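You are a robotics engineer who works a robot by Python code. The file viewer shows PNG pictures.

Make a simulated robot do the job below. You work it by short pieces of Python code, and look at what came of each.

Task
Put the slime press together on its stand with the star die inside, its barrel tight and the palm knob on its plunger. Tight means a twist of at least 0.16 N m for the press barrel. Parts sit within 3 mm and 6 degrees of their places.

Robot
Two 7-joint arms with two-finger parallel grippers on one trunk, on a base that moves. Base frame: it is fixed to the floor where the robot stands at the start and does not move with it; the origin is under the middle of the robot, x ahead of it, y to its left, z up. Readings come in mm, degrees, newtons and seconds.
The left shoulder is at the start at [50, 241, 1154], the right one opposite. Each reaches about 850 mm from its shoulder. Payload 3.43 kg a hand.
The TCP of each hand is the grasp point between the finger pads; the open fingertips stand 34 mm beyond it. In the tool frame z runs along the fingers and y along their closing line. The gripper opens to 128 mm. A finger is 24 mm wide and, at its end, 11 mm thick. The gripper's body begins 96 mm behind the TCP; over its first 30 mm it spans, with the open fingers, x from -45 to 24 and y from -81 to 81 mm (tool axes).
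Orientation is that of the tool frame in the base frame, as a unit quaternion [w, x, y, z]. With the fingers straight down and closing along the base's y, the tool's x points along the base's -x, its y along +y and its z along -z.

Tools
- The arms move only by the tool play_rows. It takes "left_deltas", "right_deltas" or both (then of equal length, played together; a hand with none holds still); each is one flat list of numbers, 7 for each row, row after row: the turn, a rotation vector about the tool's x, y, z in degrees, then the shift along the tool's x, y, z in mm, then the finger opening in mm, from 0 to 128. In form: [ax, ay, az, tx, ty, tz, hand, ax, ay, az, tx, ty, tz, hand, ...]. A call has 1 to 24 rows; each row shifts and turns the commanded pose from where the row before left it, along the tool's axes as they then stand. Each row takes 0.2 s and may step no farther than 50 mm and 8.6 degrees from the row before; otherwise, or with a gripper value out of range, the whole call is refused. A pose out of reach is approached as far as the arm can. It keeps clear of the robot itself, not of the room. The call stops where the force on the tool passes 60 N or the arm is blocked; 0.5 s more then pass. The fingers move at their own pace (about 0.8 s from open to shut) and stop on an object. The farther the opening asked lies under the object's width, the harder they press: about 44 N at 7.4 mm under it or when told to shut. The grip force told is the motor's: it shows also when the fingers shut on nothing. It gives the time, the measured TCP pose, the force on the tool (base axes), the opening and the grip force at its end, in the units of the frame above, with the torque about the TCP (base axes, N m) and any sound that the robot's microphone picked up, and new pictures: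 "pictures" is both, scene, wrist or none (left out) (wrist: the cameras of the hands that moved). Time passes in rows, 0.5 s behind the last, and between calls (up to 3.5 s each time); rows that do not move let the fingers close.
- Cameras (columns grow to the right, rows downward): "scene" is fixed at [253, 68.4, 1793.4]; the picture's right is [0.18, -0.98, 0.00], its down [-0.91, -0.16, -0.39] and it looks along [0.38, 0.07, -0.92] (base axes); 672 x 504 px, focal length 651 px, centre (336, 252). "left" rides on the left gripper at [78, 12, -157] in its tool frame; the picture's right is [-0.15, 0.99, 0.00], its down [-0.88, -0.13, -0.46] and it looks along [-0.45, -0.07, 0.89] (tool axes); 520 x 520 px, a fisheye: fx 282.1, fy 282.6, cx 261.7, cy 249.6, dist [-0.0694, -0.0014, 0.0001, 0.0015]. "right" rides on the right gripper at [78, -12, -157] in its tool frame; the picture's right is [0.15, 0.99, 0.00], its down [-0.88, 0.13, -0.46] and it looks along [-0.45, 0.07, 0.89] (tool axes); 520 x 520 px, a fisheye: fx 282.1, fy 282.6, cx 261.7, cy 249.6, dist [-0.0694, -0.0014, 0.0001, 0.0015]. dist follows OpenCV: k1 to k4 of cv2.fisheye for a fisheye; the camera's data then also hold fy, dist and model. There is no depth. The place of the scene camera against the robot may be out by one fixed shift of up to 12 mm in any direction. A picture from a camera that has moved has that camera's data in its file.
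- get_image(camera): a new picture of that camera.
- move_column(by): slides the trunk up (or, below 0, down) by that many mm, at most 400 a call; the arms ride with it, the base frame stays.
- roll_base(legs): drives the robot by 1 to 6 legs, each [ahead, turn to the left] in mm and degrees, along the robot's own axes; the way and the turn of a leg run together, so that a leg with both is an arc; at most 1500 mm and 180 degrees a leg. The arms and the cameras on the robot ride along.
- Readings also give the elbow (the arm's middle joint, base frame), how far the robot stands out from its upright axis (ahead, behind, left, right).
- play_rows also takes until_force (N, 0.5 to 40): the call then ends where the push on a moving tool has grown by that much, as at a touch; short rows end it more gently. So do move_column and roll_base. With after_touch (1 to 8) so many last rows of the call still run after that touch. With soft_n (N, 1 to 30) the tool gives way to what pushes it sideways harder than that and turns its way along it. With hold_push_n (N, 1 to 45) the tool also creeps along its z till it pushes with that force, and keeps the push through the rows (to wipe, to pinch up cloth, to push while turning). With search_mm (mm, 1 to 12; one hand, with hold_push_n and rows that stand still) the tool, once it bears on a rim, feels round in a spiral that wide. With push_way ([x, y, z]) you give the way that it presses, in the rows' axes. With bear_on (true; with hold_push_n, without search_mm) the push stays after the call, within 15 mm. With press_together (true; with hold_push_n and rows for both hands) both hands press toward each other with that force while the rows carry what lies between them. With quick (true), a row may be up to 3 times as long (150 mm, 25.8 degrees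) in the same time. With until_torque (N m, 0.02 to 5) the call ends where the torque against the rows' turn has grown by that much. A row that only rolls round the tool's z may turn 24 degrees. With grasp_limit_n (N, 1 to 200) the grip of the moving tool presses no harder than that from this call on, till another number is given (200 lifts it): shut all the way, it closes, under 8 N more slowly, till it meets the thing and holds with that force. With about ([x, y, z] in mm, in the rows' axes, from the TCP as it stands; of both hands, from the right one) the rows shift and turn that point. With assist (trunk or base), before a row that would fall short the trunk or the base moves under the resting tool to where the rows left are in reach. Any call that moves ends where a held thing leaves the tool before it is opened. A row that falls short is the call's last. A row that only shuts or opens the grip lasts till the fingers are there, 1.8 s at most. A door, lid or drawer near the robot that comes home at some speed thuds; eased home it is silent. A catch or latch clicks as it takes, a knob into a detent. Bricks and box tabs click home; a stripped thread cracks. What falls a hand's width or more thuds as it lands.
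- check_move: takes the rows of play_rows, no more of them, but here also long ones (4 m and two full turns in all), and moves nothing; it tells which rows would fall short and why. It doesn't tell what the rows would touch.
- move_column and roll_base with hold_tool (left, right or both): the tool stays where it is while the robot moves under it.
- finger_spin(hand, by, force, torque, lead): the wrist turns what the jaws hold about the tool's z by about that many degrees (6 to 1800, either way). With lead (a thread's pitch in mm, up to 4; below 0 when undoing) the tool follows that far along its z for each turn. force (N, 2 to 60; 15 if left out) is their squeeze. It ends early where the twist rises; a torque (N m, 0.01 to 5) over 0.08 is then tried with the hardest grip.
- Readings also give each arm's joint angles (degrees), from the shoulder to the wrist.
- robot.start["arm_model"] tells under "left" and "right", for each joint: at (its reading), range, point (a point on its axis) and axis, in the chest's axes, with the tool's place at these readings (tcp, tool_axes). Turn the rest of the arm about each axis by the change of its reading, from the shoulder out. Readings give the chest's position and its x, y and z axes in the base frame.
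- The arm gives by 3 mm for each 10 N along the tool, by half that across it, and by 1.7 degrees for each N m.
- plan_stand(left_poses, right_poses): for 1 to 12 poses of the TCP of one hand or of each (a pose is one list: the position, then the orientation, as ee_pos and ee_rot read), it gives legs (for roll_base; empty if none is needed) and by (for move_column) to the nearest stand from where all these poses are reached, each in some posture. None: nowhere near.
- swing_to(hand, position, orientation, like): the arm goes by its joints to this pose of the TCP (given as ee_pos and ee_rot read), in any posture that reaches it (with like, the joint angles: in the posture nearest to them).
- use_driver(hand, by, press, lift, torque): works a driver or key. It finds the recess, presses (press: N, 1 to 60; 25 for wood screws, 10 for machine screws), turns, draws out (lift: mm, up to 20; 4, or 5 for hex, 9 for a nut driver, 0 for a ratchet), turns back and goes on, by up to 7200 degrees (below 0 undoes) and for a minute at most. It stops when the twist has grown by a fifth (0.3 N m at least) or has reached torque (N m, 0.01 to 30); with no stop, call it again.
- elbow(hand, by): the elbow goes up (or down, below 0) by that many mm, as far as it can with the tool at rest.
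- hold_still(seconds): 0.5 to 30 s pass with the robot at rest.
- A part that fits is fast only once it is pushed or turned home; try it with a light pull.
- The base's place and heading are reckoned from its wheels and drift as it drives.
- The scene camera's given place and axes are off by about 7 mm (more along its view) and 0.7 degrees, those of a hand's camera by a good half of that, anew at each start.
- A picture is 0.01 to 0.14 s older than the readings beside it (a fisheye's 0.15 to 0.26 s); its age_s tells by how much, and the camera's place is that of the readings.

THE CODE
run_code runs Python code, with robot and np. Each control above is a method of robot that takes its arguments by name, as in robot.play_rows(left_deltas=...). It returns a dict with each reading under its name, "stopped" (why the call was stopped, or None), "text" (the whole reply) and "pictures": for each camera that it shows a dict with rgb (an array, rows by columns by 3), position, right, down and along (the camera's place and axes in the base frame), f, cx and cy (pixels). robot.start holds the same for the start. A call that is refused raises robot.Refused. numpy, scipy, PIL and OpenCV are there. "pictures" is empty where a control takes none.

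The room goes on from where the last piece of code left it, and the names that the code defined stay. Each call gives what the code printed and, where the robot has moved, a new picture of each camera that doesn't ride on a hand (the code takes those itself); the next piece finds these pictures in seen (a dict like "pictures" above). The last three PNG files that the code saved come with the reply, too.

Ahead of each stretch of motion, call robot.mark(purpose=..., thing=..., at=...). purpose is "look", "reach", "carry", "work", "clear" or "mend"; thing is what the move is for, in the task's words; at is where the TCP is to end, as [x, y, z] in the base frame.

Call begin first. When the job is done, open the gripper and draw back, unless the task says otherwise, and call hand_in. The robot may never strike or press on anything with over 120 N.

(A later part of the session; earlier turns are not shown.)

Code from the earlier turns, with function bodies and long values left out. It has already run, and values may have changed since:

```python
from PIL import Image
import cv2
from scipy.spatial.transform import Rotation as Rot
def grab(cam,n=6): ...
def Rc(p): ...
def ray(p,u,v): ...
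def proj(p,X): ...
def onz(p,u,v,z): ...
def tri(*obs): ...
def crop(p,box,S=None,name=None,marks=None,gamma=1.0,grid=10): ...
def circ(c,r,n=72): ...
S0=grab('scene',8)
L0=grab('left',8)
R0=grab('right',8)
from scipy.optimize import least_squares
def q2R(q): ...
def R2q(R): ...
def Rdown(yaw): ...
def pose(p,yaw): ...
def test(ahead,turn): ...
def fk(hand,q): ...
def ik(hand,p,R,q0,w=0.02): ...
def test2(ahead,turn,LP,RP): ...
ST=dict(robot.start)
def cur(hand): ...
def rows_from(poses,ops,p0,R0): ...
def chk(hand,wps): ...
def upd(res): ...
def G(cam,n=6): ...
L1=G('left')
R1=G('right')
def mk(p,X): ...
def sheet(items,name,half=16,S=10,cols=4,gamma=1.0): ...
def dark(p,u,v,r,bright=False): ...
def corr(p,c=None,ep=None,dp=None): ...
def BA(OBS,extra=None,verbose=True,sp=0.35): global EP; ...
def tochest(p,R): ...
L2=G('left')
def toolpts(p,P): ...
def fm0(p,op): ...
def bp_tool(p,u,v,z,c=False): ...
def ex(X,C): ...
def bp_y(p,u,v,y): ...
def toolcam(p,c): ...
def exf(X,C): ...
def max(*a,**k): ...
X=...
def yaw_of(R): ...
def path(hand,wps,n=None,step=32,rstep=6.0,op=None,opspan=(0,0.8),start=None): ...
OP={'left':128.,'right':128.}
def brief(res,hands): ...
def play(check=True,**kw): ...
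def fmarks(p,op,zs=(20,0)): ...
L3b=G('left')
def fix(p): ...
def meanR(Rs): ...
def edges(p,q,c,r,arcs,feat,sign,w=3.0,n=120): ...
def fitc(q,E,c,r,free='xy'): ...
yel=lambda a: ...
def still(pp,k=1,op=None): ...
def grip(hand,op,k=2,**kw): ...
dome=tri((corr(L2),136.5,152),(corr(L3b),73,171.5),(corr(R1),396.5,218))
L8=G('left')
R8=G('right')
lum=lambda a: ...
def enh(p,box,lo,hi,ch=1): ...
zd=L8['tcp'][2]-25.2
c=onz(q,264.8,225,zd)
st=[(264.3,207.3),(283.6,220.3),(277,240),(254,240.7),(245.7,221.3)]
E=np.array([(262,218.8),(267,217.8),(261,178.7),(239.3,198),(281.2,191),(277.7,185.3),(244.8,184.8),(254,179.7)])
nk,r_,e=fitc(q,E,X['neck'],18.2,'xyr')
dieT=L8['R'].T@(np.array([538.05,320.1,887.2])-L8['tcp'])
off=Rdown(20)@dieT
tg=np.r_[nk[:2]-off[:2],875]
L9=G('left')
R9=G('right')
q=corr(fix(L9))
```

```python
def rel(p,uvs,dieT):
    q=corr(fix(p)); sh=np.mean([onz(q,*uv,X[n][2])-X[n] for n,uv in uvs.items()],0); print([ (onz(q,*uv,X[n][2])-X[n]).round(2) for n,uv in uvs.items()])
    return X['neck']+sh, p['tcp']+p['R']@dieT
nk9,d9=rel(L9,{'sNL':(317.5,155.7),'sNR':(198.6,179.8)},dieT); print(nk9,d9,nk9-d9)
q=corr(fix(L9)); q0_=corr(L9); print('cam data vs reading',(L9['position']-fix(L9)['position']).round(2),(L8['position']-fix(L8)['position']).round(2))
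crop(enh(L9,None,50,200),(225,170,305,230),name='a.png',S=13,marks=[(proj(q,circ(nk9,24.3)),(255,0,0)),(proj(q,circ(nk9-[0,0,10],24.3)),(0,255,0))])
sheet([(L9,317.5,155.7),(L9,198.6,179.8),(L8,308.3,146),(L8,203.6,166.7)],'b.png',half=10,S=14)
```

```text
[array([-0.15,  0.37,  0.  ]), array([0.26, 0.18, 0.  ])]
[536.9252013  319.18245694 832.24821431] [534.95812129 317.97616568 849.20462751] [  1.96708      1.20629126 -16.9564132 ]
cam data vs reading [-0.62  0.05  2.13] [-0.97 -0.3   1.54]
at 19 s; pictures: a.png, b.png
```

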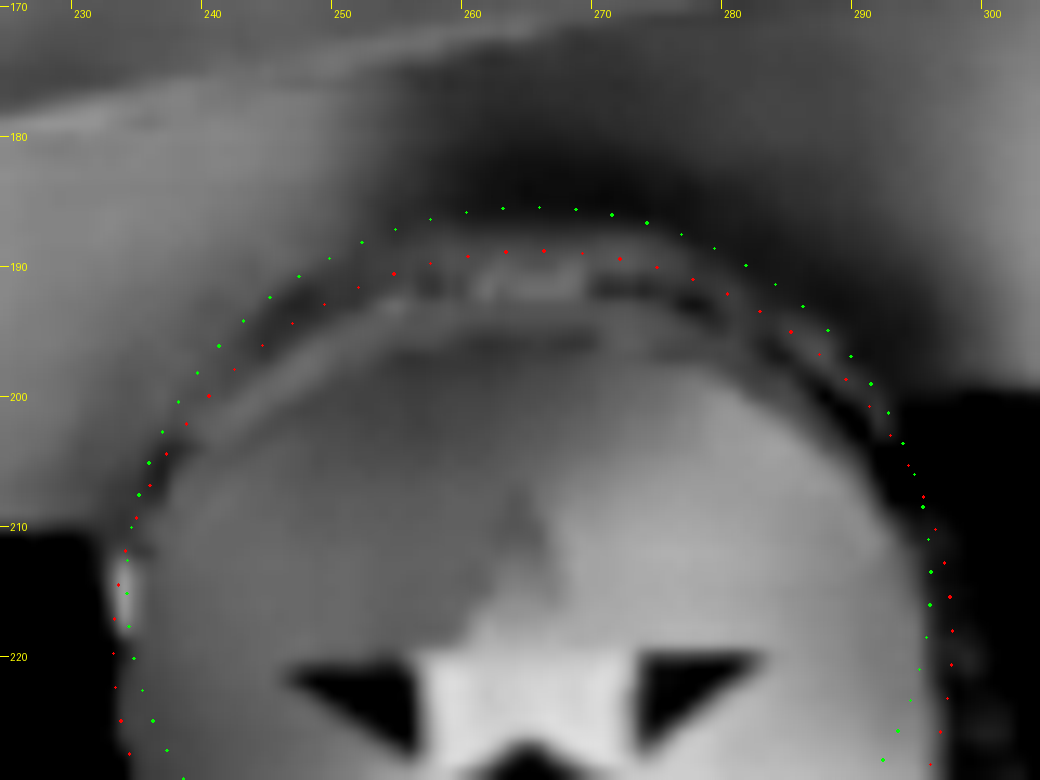

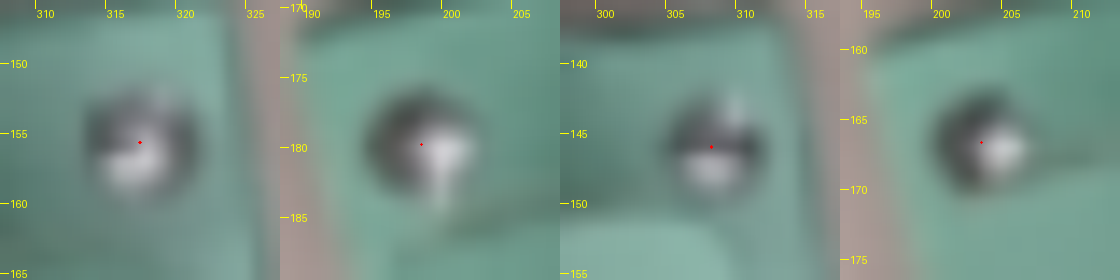

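```python
def steps(hand,dl,op=None,upright=False):
    """relative shifts in base axes, one a row"""
    p0,R0_=cur(hand); P=p0+np.cumsum(np.array(dl,float),0); R=Rdown(yaw_of(R0_)) if upright else R0_
    return [(p,R) for p in P],[OP[hand] if op is None else op]*len(P),(p0,R0_)
robot.mark(purpose='carry',thing='star die',at=[537,319,866])
res=play(left=steps('left',[[1.3,.7,-.5],[1.0,.5,-1],[0,0,-1]]+[[0,0,-1.5]]*8,upright=True),until_force=3.5)
L10=G('left'); R10=G('right'); q=corr(fix(L10))
crop(L10,(170,130,350,290),name='a.png',gamma=.8)
crop(R10,(370,70,450,150),name='b.png',gamma=.8)
```

```text
t 20.8 stopped: stopped in row 6 (left hand): the force on the tool changed by as much as was asked; the commanded pose now lies on the row's line, as far along as the tool got
left [538.7, 319.2, 872.5] yaw 19.7 z [-3.9e-03 -7.0e-04 -1.0e+00] F [0.3, 1.1, 0.1] T [0.0, -0.01, -0.01] op 42.4 grip 34.5 q [80.1, 29.6, -90.1, 120.7, -99.7, 90.2, -88.8]
  > left joints allow a turn about the tool's z of: [80.0, -260.0]
  > stopped in row 6 (left hand): the force on the tool changed by as much as was asked; the commanded pose now lies on the row's line, as far along as the tool got
at 21 s; pictures: scene, a.png, b.png
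```

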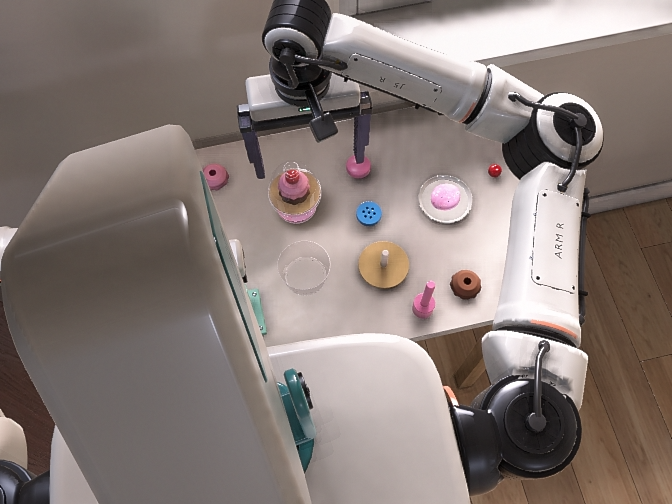

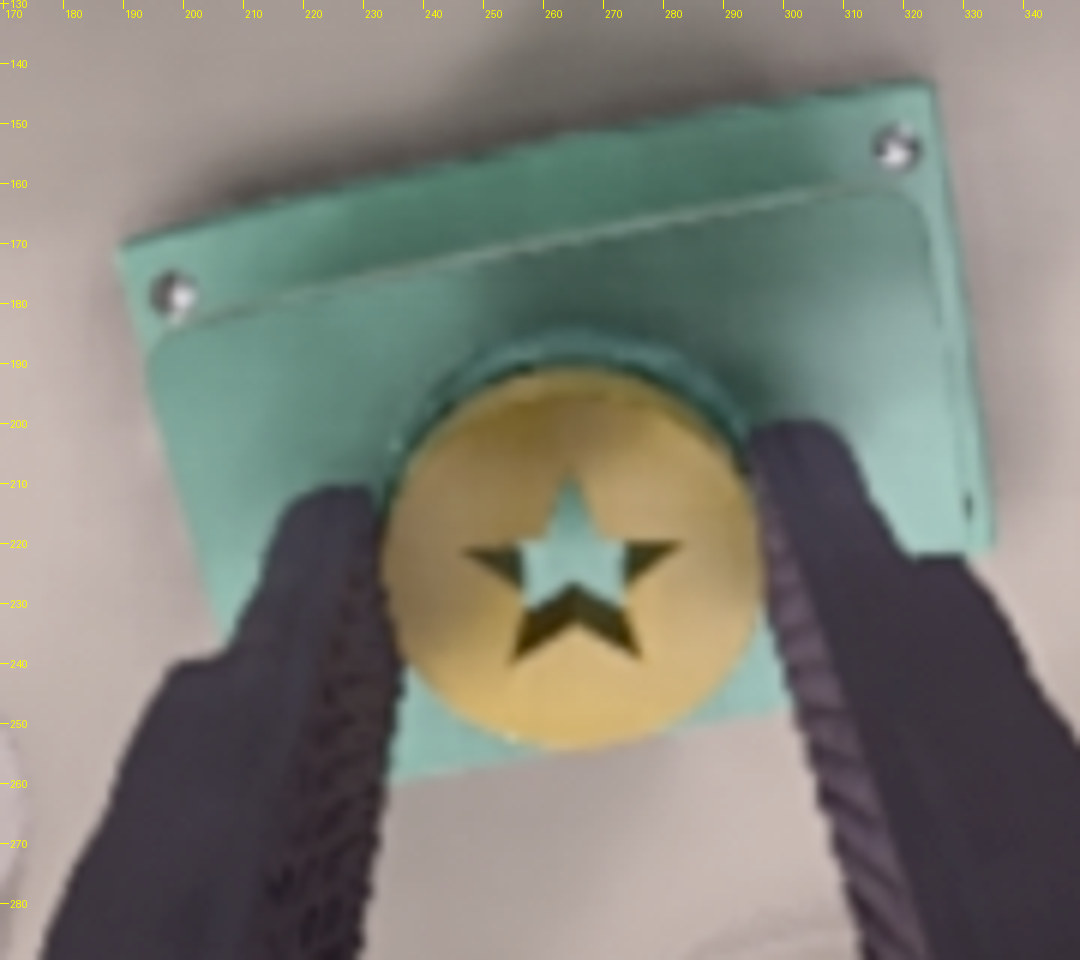

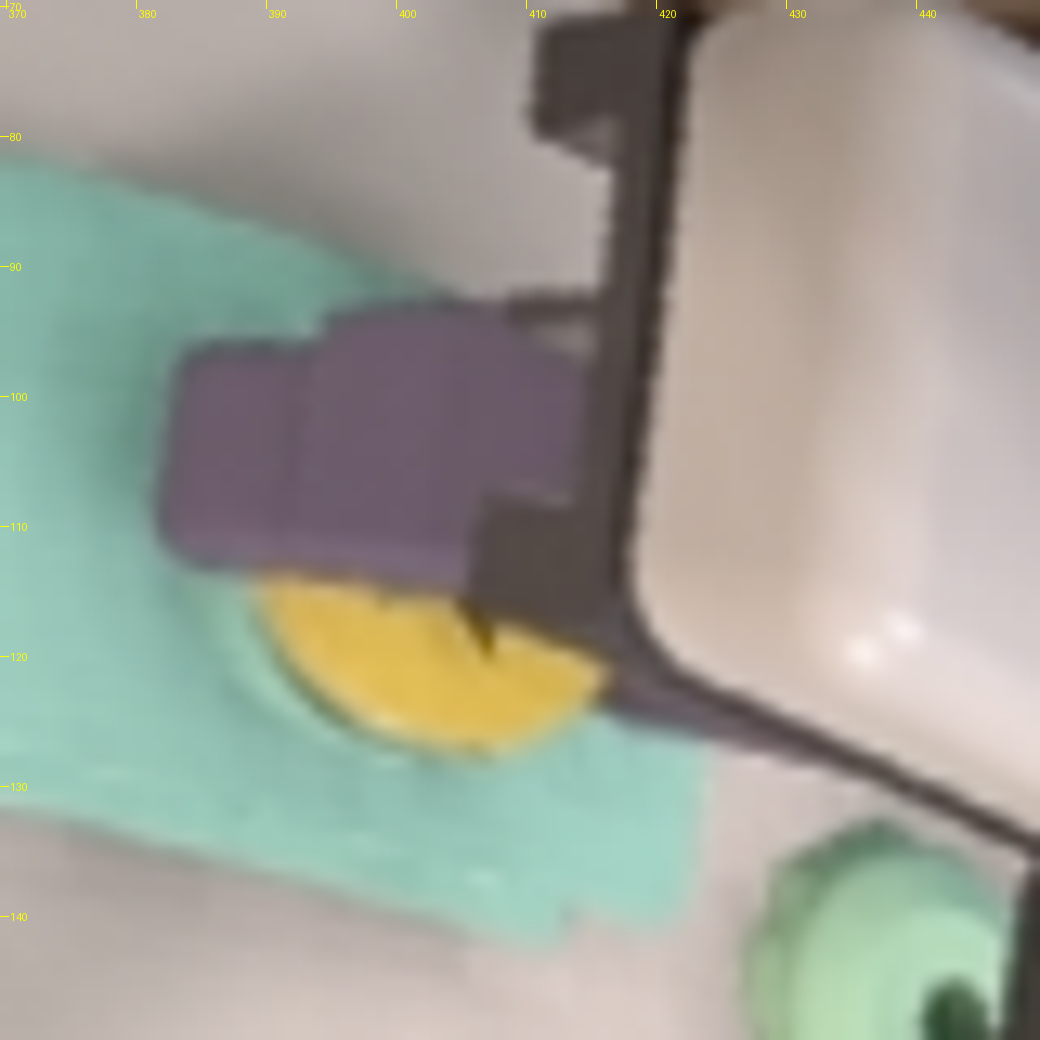

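```python
nk10,d10=rel(L10,{'sNL':(318.8,154.1),'sNR':(198.3,178.6)},dieT); print(nk10,d10,nk10-d10)
q=corr(fix(L10))
crop(enh(L10,None,30,170),(225,170,305,230),name='a.png',S=13,marks=[(proj(q,circ(nk10,24.3)),(255,0,0)),(proj(q,circ(nk10-[0,0,10],24.3)),(0,255,0))])
sheet([(L10,318.8,154.1),(L10,198.3,178.6)],'b.png',half=10,S=14,cols=2)
qr=corr(fix(R10)); shr=onz(qr,*dark(R10,442.5,148.5,5)[1:],X['green'][2])-X['green']; print(shr)
crop(R10,(370,85,430,145),name='c.png',S=16,marks=[(proj(qr,circ(X['neck']+shr,24.3)),(255,0,0)),(proj(qr,circ(X['neck']+shr+[0,0,14],22)),(0,0,255))])
```

```text
[array([0.77, 1.81, 0.  ]), array([1.49, 0.91, 0.  ])]
[538.00267156 320.267371   832.24821431] [538.29507318 319.64359044 847.30155239] [ -0.29240162   0.62378055 -15.05333808]
[-4.65543340e+00  4.56208964e+00 -1.13686838e-13]
at 21 s; pictures: a.png, b.png, c.png
```

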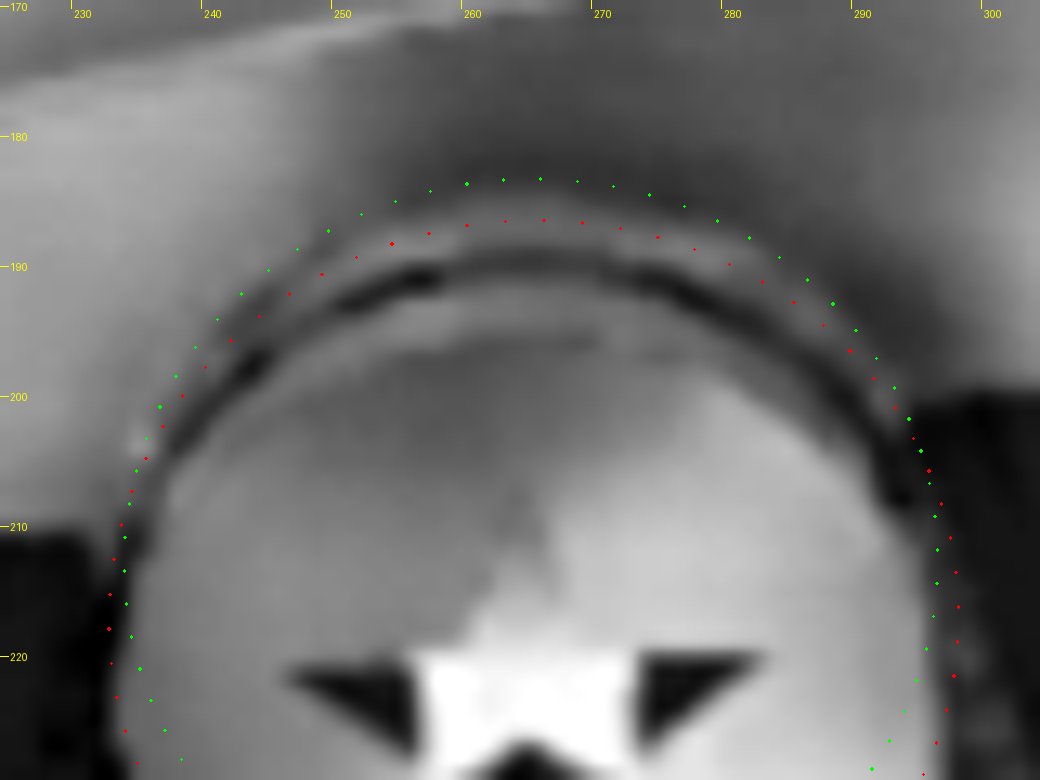

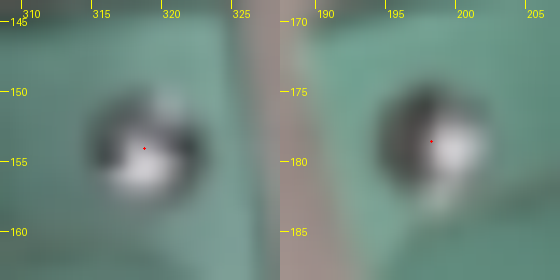

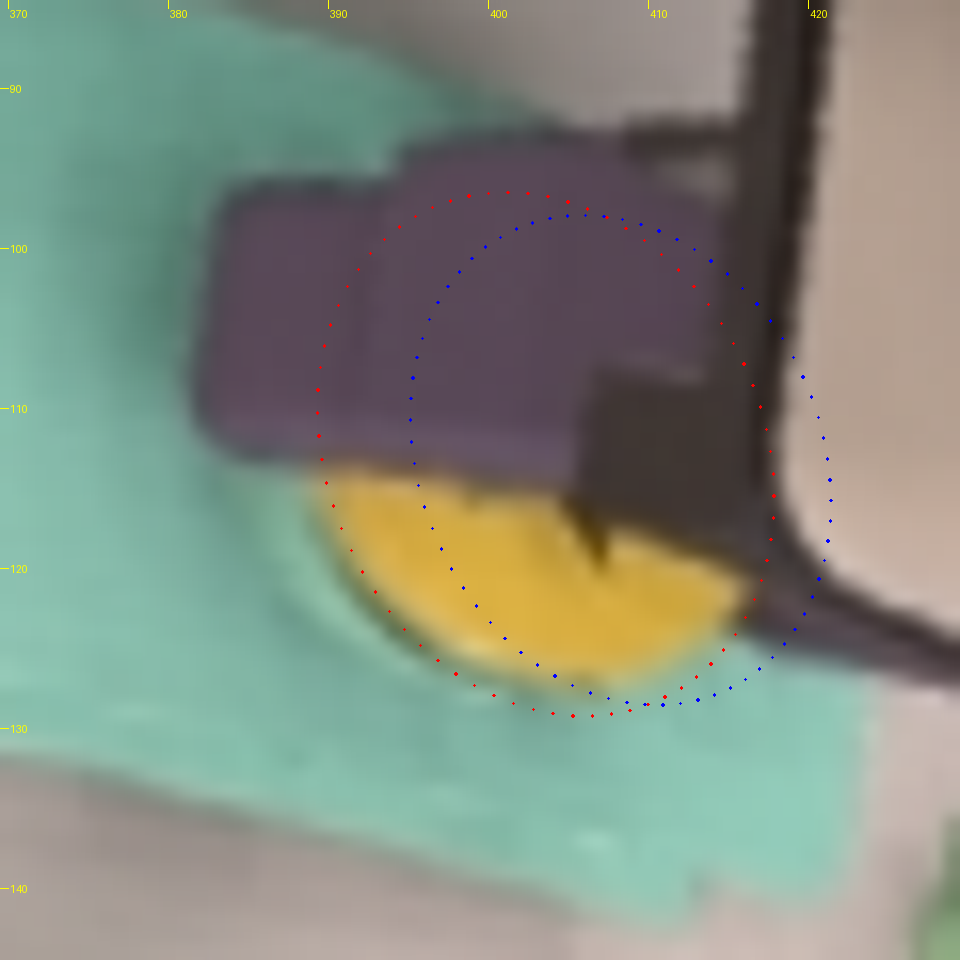

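```python
robot.mark(purpose='carry',thing='star die',at=[538,319.5,866])
res=upd(robot.play_rows(left_deltas=[0,0,0,0,0,0,36.]*4,hold_push_n=9,search_mm=3)); brief(res,['left'])
L11=G('left'); R11=G('right')
crop(L11,(170,130,350,290),name='a.png',gamma=.8)
crop(R11,(370,70,450,150),name='b.png',gamma=.8)
```

```text
t 27.5 stopped: stopped in row 4 (left hand): it sank and bears again, or is held from two sides; the commanded pose is now the measured one
left [539.0, 319.2, 868.8] yaw 20.98 z [-0.017  -0.0072 -0.9998] F [-2.8, 0.4, 3.4] T [0.02, 0.05, 0.03] op 42.4 grip 34.7 q [79.6, 29.7, -89.9, 119.7, -99.3, 90.0, -88.7]
  > left joints allow a turn about the tool's z of: [80.0, -270.0]
  > the left tool went since the first touch: [1.6, 1.1, 0.1]
  > stopped in row 4 (left hand): it sank and bears again, or is held from two sides; the commanded pose is now the measured one
at 28 s; pictures: scene, a.png, b.png
```

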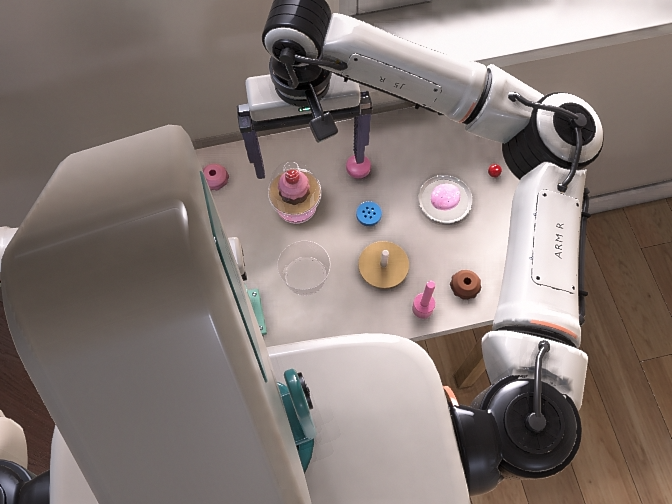

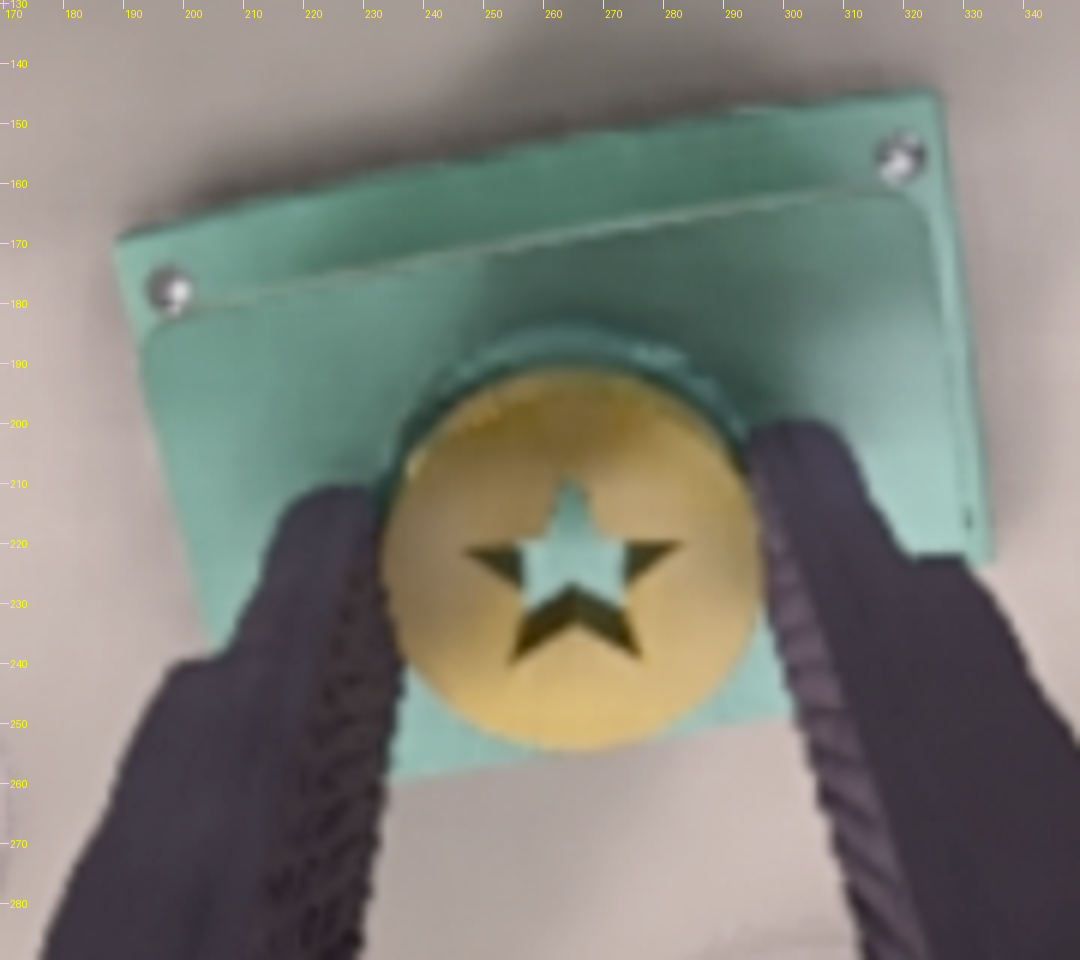

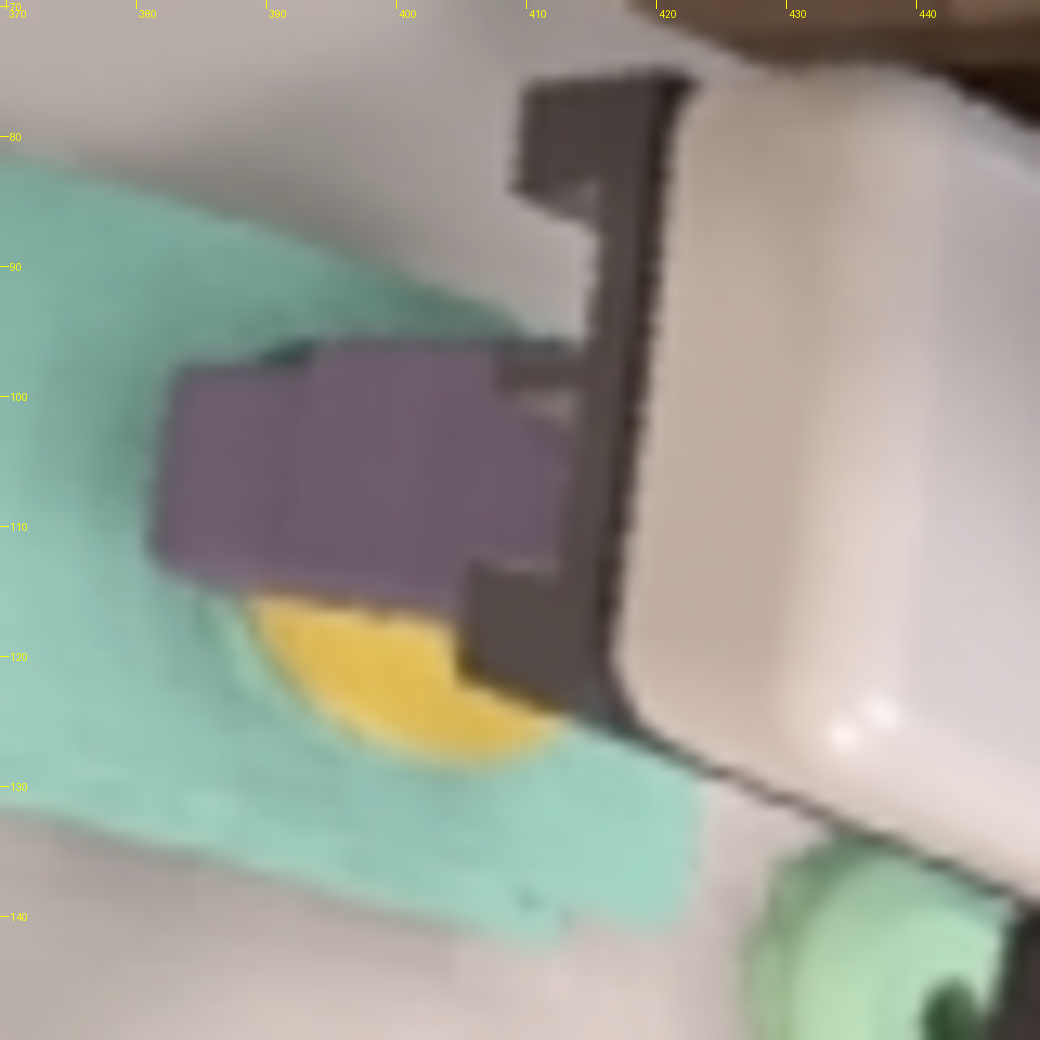

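```python
def pnp(p,uvs,rs=0.15):
    q0=corr(fix(p)); R_=Rc(q0)
    def mkq(x):
        q=dict(q0); q['position']=q0['position']+x[:3]; q['right'],q['down'],q['along']=(Rot.from_rotvec(np.radians(x[3:])).as_matrix()@R_).T; return q
    f=lambda x: np.r_[((proj(mkq(x),[X[n] for n in uvs])-list(uvs.values()))/0.3).ravel(),x[:3]/2.0,x[3:]/[rs,rs,0.4]]
    s=least_squares(f,np.zeros(6)); dR=Rot.from_rotvec(np.radians(s.x[3:])).as_matrix(); q=mkq(s.x)
    R2=dR@p['R']; t2=q['position']-dR@(q0['position']-p['tcp']); return q,t2,R2,s.x
for p,uv in ((L8,{'sNL':(308.3,146),'sNR':(203.6,166.7)}),(L9,{'sNL':(317.5,155.7),'sNR':(198.5,179.8)}),(L10,{'sNL':(318.9,154.2),'sNR':(198.3,178.6)}),(L11,{'sNL':(319.6,155.9),'sNR':(197.6,177.8)})):
    q,t2,R2,x=pnp(p,uv); print(x.round(2),'tcp',t2.round(1),'die-neck',(t2+R2@dieT-X['neck']).round(1))
q=corr(fix(L8)); dc=L8['tcp']+L8['R']@dieT
E=edges(L8,q,dc-[0,0,9],22,[(235,305)],lambda a:a[...,0]-a[...,1],1,w=2); print(fitc(q,E,dc-[0,0,9],22,'z')[0]-dc)
for dz in (11,13,15):
    print(dz,proj(q,onz(q,265,234,dc[2])-[0,0,dz]))
sheet([(L11,319.6,155.9),(L11,197.6,177.8)],'b.png',half=10,S=14,cols=2)
```

```text
[ 1.86  2.01  0.2   0.06 -0.05 -0.11] tcp [540.4 321.7 912.7] die-neck [ 3.2  3.3 55.2]
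[ 0.08 -0.11 -0.79 -0.    0.   -0.11] tcp [535.3 317.  873.6] die-neck [-1.8 -1.2 16.2]
[-0.68 -1.17 -2.19 -0.03  0.03 -0.09] tcp [538.  317.8 870.3] die-neck [ 0.7 -0.6 12.8]
[-0.06 -0.1  -1.13 -0.    0.01 -0.07] tcp [538.9 319.  867.7] die-neck [ 1.3  0.4 10.2]
[  0.           0.         -10.96046487]
11 [[264.80541564 227.97738238]]
13 [[264.77193305 226.94539428]]
15 [[264.73900107 225.9316089 ]]
at 28 s; pictures: b.png
```

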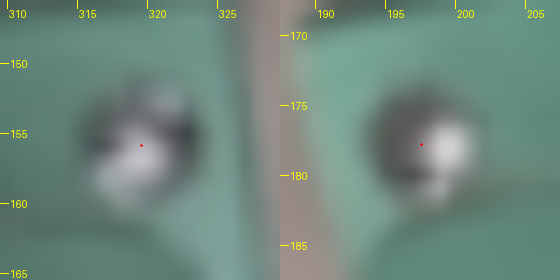

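```python
robot.mark(purpose='clear',thing='star die',at=[534,335,925])
p0,R0_=cur('left')
pp=path('left',[([538,320,900],20),([533,335,928],19)],step=18)
poses=[(p0,R0_)]*3+pp[0]; ops=[50,58,62]+[62]*len(pp[0])
res=play(left=(poses,ops,pp[2]))
L12=G('left'); R12=G('right')
crop(L12,(160,120,320,270),name='a.png',gamma=.8)
crop(R12,(360,70,440,150),name='b.png',gamma=.8)
crop(R1,(35,50,115,115),name='c.png',gamma=1.5)
```

```text
t 30.8 stopped: None
left [533.9, 336.2, 929.0] yaw 18.87 z [ 2.e-03  3.e-04 -1.e+00] F [-0.1, -0.1, -0.1] T [0.03, 0.02, -0.01] op 62.3 grip 0.1 q [85.4, 32.9, -84.2, 123.3, -91.5, 94.9, -90.6]
  > left joints allow a turn about the tool's z of: [80.0, -260.0]
at 31 s; pictures: scene, a.png, b.png, c.png
```

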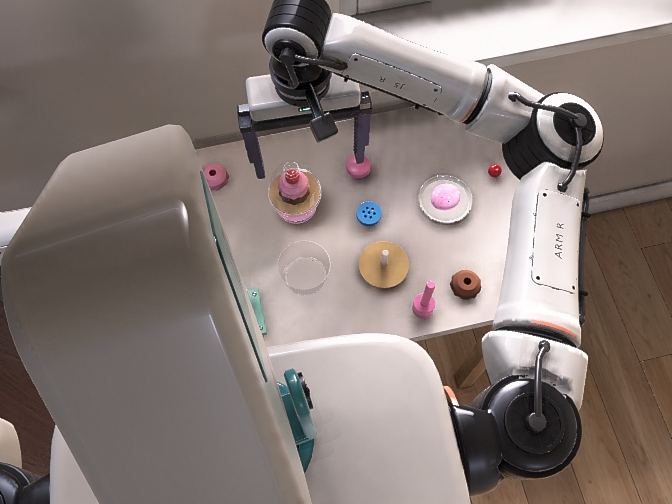

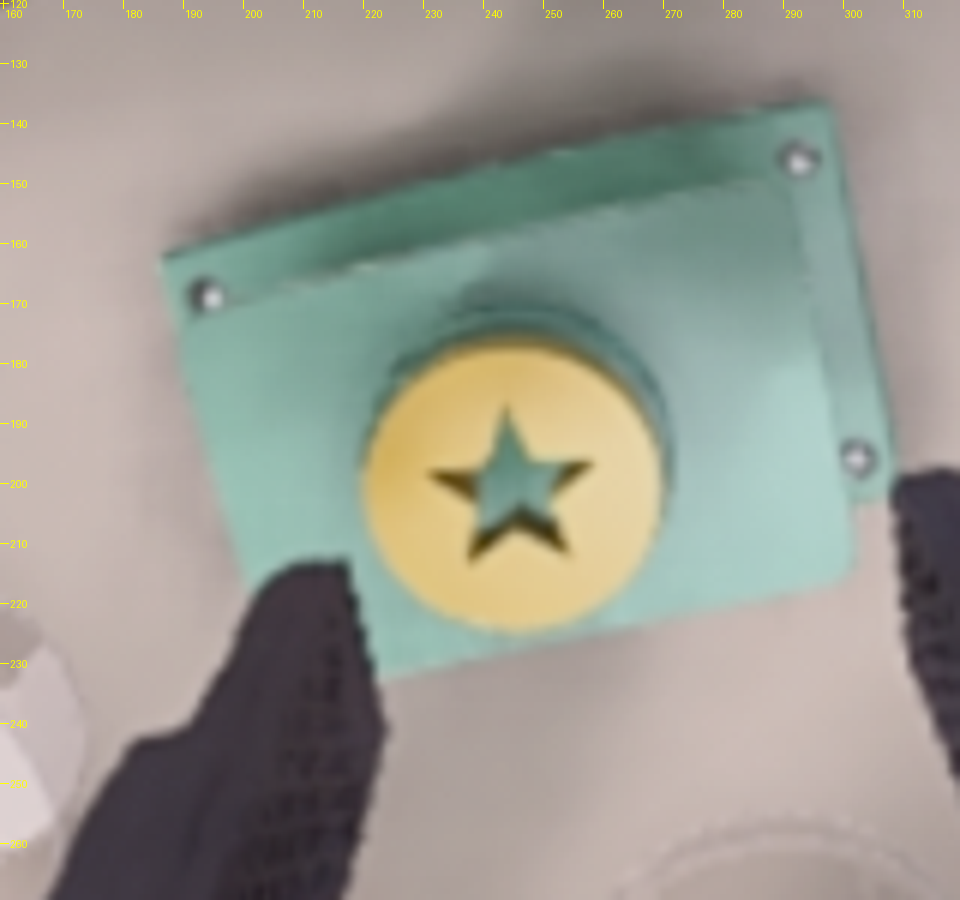

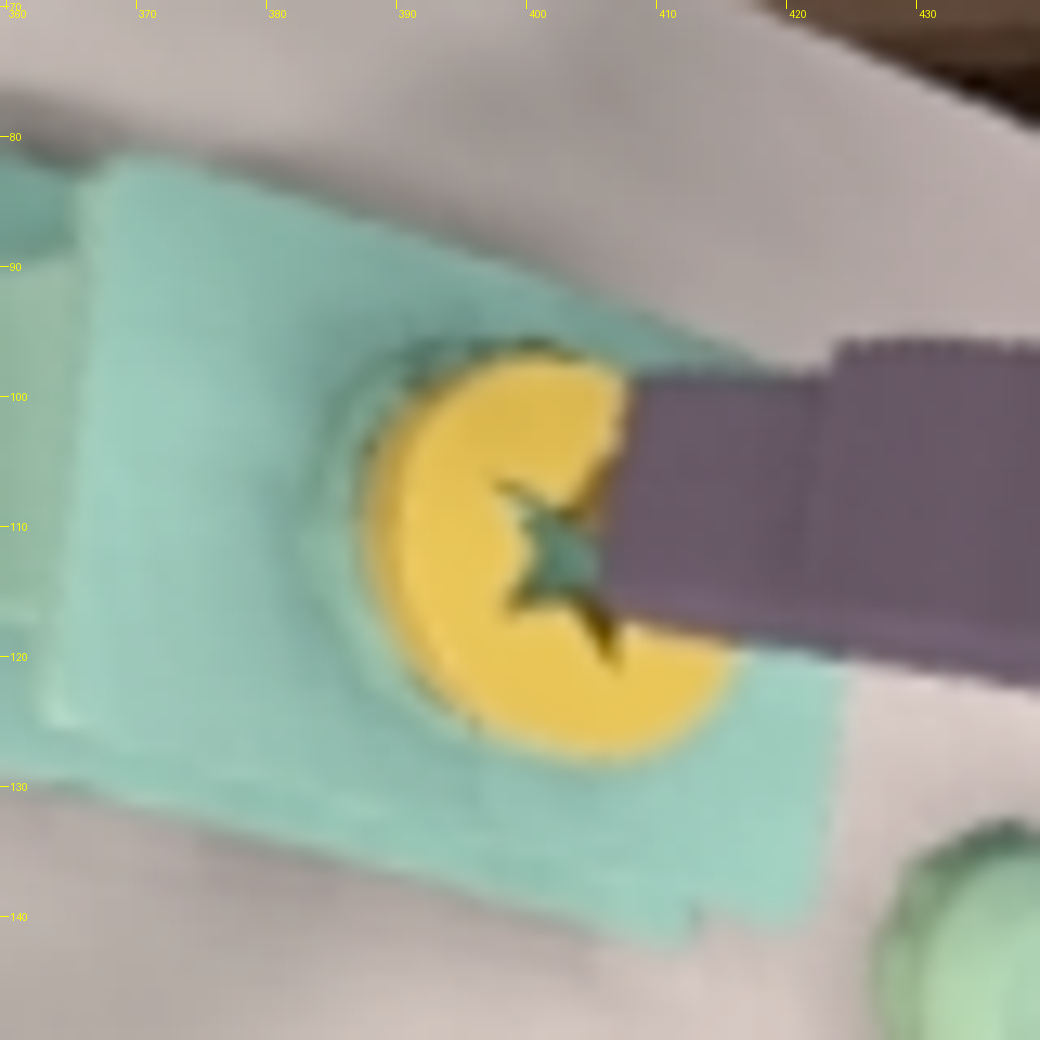

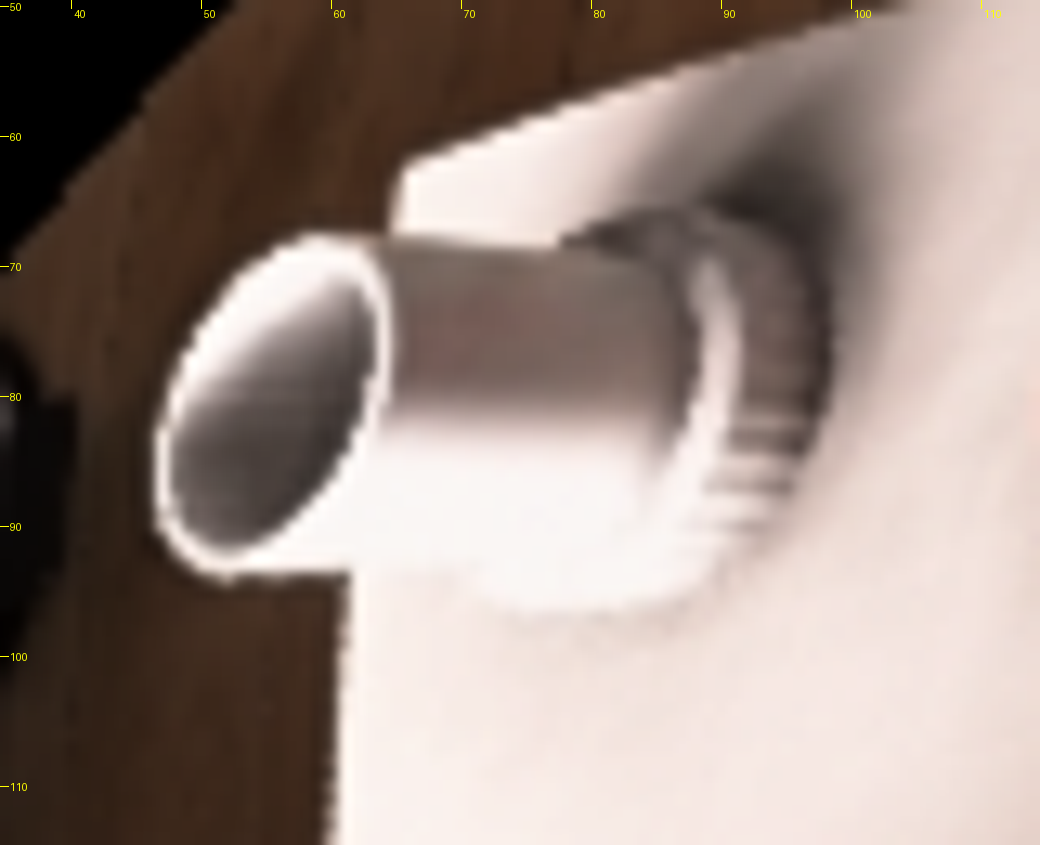

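```python
q,t2,R2,x=pnp(L12,{'sNL':(292.5,145.7),'sNR':(193.7,168.8),'sFL':(302.2,195.6)}); print(x.round(2))
c=X['neck']+[0,0,9.5]; E=edges(L12,q,c,22,[(0,190)],lambda a:a[...,0]-a[...,2],1); print('die',[np.round(v,2) for v in fitc(q,E,c,22,'xyz')],np.round(fitc(q,E,c,22,'xy')[0]-X['neck'],2))
bt=tri((corr(S0),537.5,256.4),(corr(R1),55.5,81)); print('barrel top',bt); B=bt[0]
def bm(p,B,ro=21,ri=18,rn=28.5,hn=22,z0=761.2):
    q=corr(p) if 'tcp' not in p or p.get('ep')==0 else corr(fix(p))
    return [(proj(q,circ(B,ro)),(255,0,0)),(proj(q,circ(B,ri)),(255,0,0)),(proj(q,circ([B[0],B[1],z0],rn)),(0,200,0)),(proj(q,circ([B[0],B[1],z0+hn],rn)),(0,0,255))]
a=crop(R1,(40,55,105,105),S=9,gamma=1.5,marks=bm(R1,B)); b=crop(S0,(495,240,560,300),S=9,gamma=1.5,marks=bm(S0,B)); c=crop(R0,(175,260,240,320),S=9,gamma=1.5,marks=bm(R0,B))
o=Image.new('RGB',(1170,1080)); o.paste(a,(0,0)); o.paste(b,(585,0)); o.paste(c,(0,540)); o.save('a.png')
```

```text
[ 0.55 -0.78 -1.18 -0.02 -0.01 -0.02]
die [array([536.95, 319.24, 846.04]), np.float64(22.0), np.float64(0.05)] [1.93 0.38 9.5 ]
barrel top (array([ 693. , -164. ,  853.8]), [0.2, 0.2])
at 31 s; pictures: a.png
```

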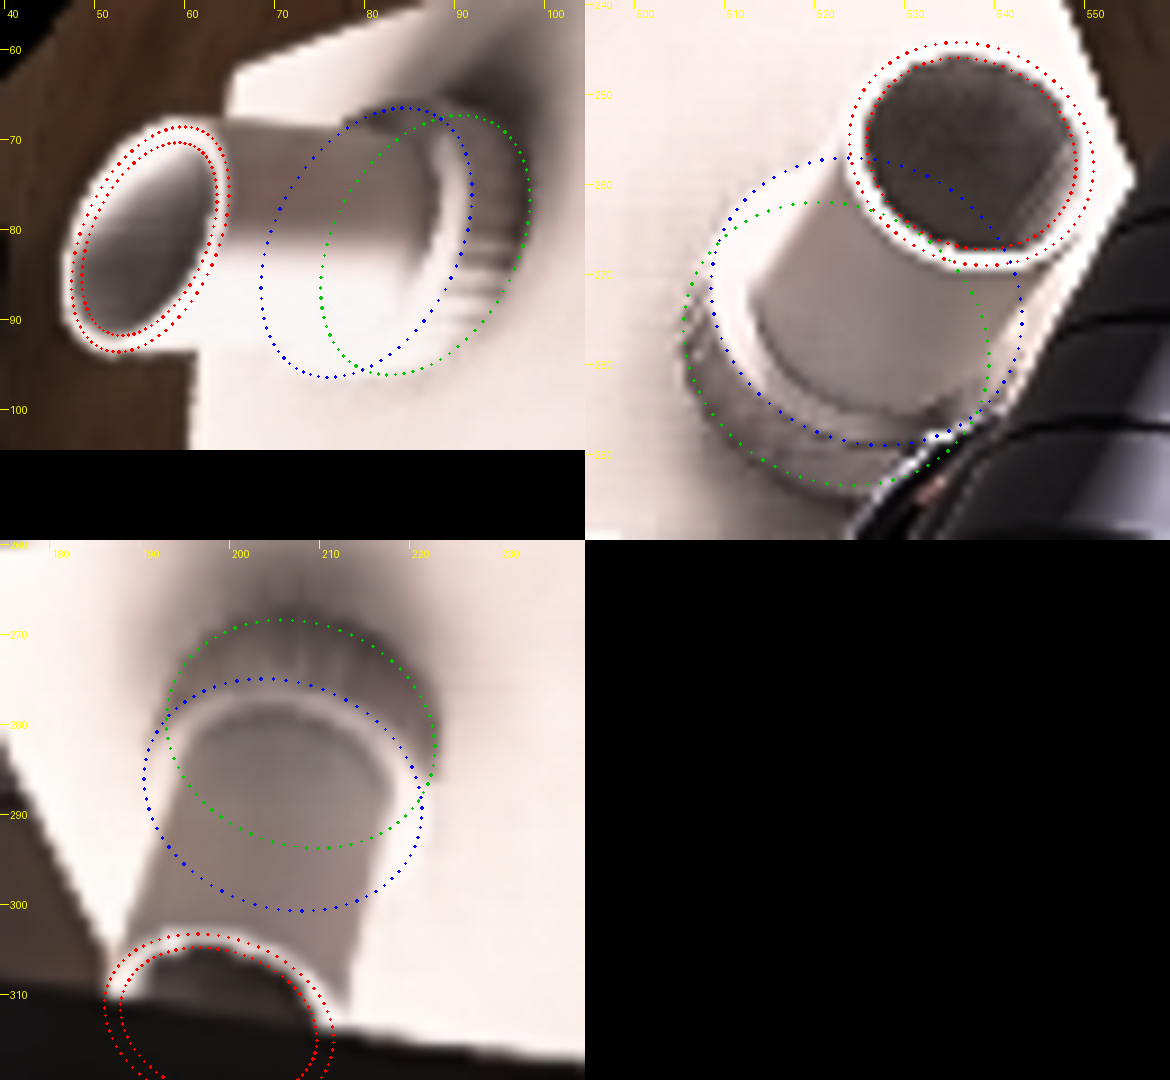

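```python
def track(pa,pb,uv,h=7,guess=None,sr=8):
    """find the patch round uv of picture pa in picture pb (sub-pixel)"""
    A=cv2.resize(pa['rgb'],None,fx=4,fy=4,interpolation=cv2.INTER_CUBIC); Bb=cv2.resize(pb['rgb'],None,fx=4,fy=4,interpolation=cv2.INTER_CUBIC)
    u,v=[int(round((t+.5)*4-.5)) for t in uv]; g=uv if guess is None else guess; gu,gv=[int(round((t+.5)*4-.5)) for t in g]; H=4*h; Sr=4*sr
    m=cv2.matchTemplate(Bb[gv-H-Sr:gv+H+Sr+1,gu-H-Sr:gu+H+Sr+1],A[v-H:v+H+1,u-H:u+H+1],cv2.TM_CCOEFF_NORMED); _,mx,_,loc=cv2.minMaxLoc(m)
    return (uv[0]+(gu-Sr+loc[0]-u)/4,uv[1]+(gv-Sr+loc[1]-v)/4),round(mx,2)
uv={}
for n,o in (('sNR',(351,85.2)),('sFR',(347,121.2)),('green',(442.18,148.97)),('red',(423.26,203.2)),('blue',(195.2,171.1)),('pinkh',(341.6,264.4))):
    uv[n],sc=track(R1,R12,o); print(n,np.round(np.array(uv[n])-o,2),sc)
qr,_,_,x=pnp(R12,uv,rs=.3); print(x.round(2))
ql=q
rb=lambda a:a[...,0]-a[...,2]
c=X['neck']+[0,0,10]
El=edges(L12,ql,c,22,[(350,200)],rb,1); Er=edges(R12,qr,c,22,[(40,100)],rb,1); Er2=edges(R12,qr,c,22,[(150,230)],lambda a:a[...,1],1,w=1.5)
def resid(q,E,c,r):
    P=np.array([onz(q,*e,c[2]) for e in E]); return np.linalg.norm(P[:,:2]-c[:2],axis=1)-r
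s=least_squares(lambda y:np.r_[resid(ql,El,y[:3],y[3]),resid(qr,Er,y[:3],y[3]),resid(qr,Er2,y[:3],y[3])],np.r_[c,22],loss='soft_l1',f_scale=.3); print('die - neck',(s.x[:3]-X['neck']).round(2),s.x[3])
print('star',tri((ql,245,201.4),(qr,402.8,112.4))[0]-X['neck'])
DIE=s.x[:3]
a=crop(R12,(375,88,425,138),S=12,marks=[(proj(qr,circ(DIE,22)),(255,0,0)),(proj(qr,circ(X['neck'],24.3)),(0,0,255))]); b=crop(L12,(208,160,283,235),S=8,marks=[(proj(ql,circ(DIE,22)),(255,0,0)),(proj(ql,circ(X['neck'],24.3)),(0,0,255))])
Image.fromarray(np.hstack([a,b])).save('a.png')
```

```text
sNR [ 0.5 -0.5] 0.93
sFR [ 0.5  -0.75] 0.96
green [ 0.75 -0.5 ] 0.99
red [ 0.75 -0.5 ] 0.99
blue [ 0.25 -0.5 ] 0.91
pinkh [ 0.5  -0.25] 0.97
[ 0.35  1.24 -1.44  0.08 -0.1  -0.05]
die - neck [ 0.44  0.13 12.13] 22.125730942300144
star [ 1.02879113 -0.1048961   9.55178569]
at 31 s; pictures: a.png
```

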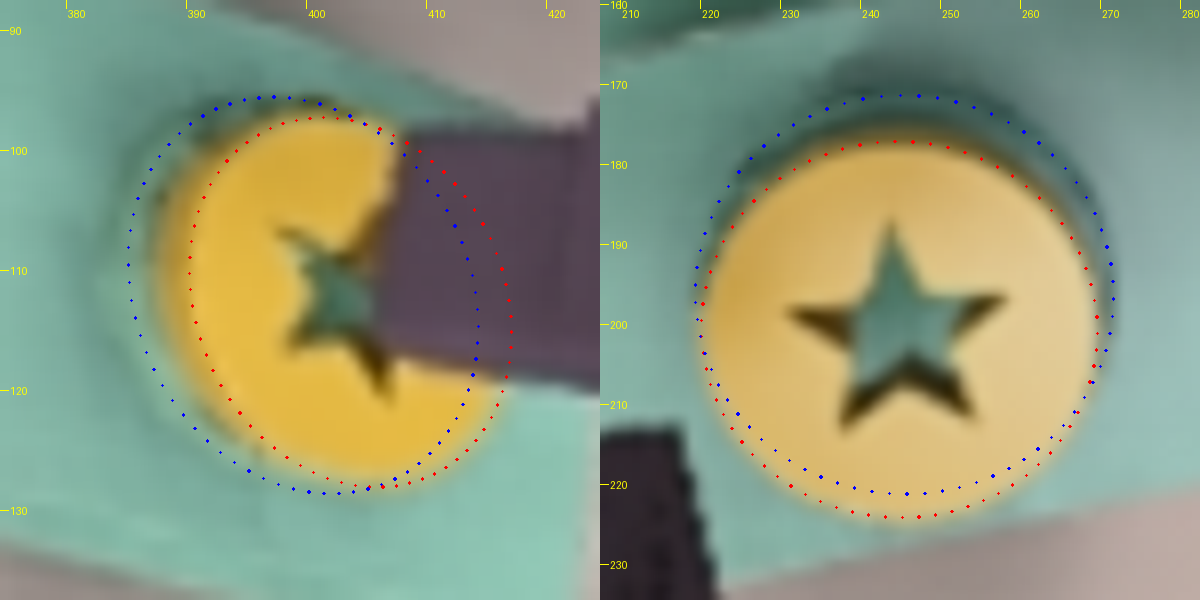

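```python
robot.mark(purpose='reach',thing='press barrel',at=[693,-164,845])
n=17
pl=path('left',[([520,410,965],16),([482,552,985],10)],n=12)
pl=still(pl,n+1-12)
pr=still(path('right',[([705,20,1010],20),([695,-130,965],20),([693,-164,915],20)],n=n,op=72,opspan=(0.2,0.8)))
res=play(left=pl,right=pr)
L13=G('left'); R13=G('right')
crop(R13,(160,130,360,290),name='a.png',gamma=1.3,marks=bm(R13,B)+fmarks(fix(R13),ST['right_opening']))
crop(L13,(0,60,300,340),name='b.png',gamma=.9,marks=mk(fix(L13),X),grid=20)
```

```text
t 34.7 stopped: None
left [481.2, 549.7, 983.5] yaw 9.87 z [ 0.  0. -1.] F [0.4, -0.2, -0.3] T [0.02, 0.02, -0.01] op 62.3 grip 0.1 q [87.5, 72.4, -75.2, 122.8, -83.7, 100.8, -138.8]
right [693.8, -164.9, 913.8] yaw 20.04 z [-7.0e-04  3.9e-03 -1.0e+00] F [-0.2, 0.2, -0.3] T [0.0, -0.04, -0.02] op 71.7 grip 0.1 q [79.1, 94.1, -81.9, 121.5, -90.6, 87.2, -152.8]
  > left joints allow a turn about the tool's z of: [30.0, -310.0]
  > right joints allow a turn about the tool's z of: [320.0, -20.0]
at 35 s; pictures: scene, a.png, b.png
```

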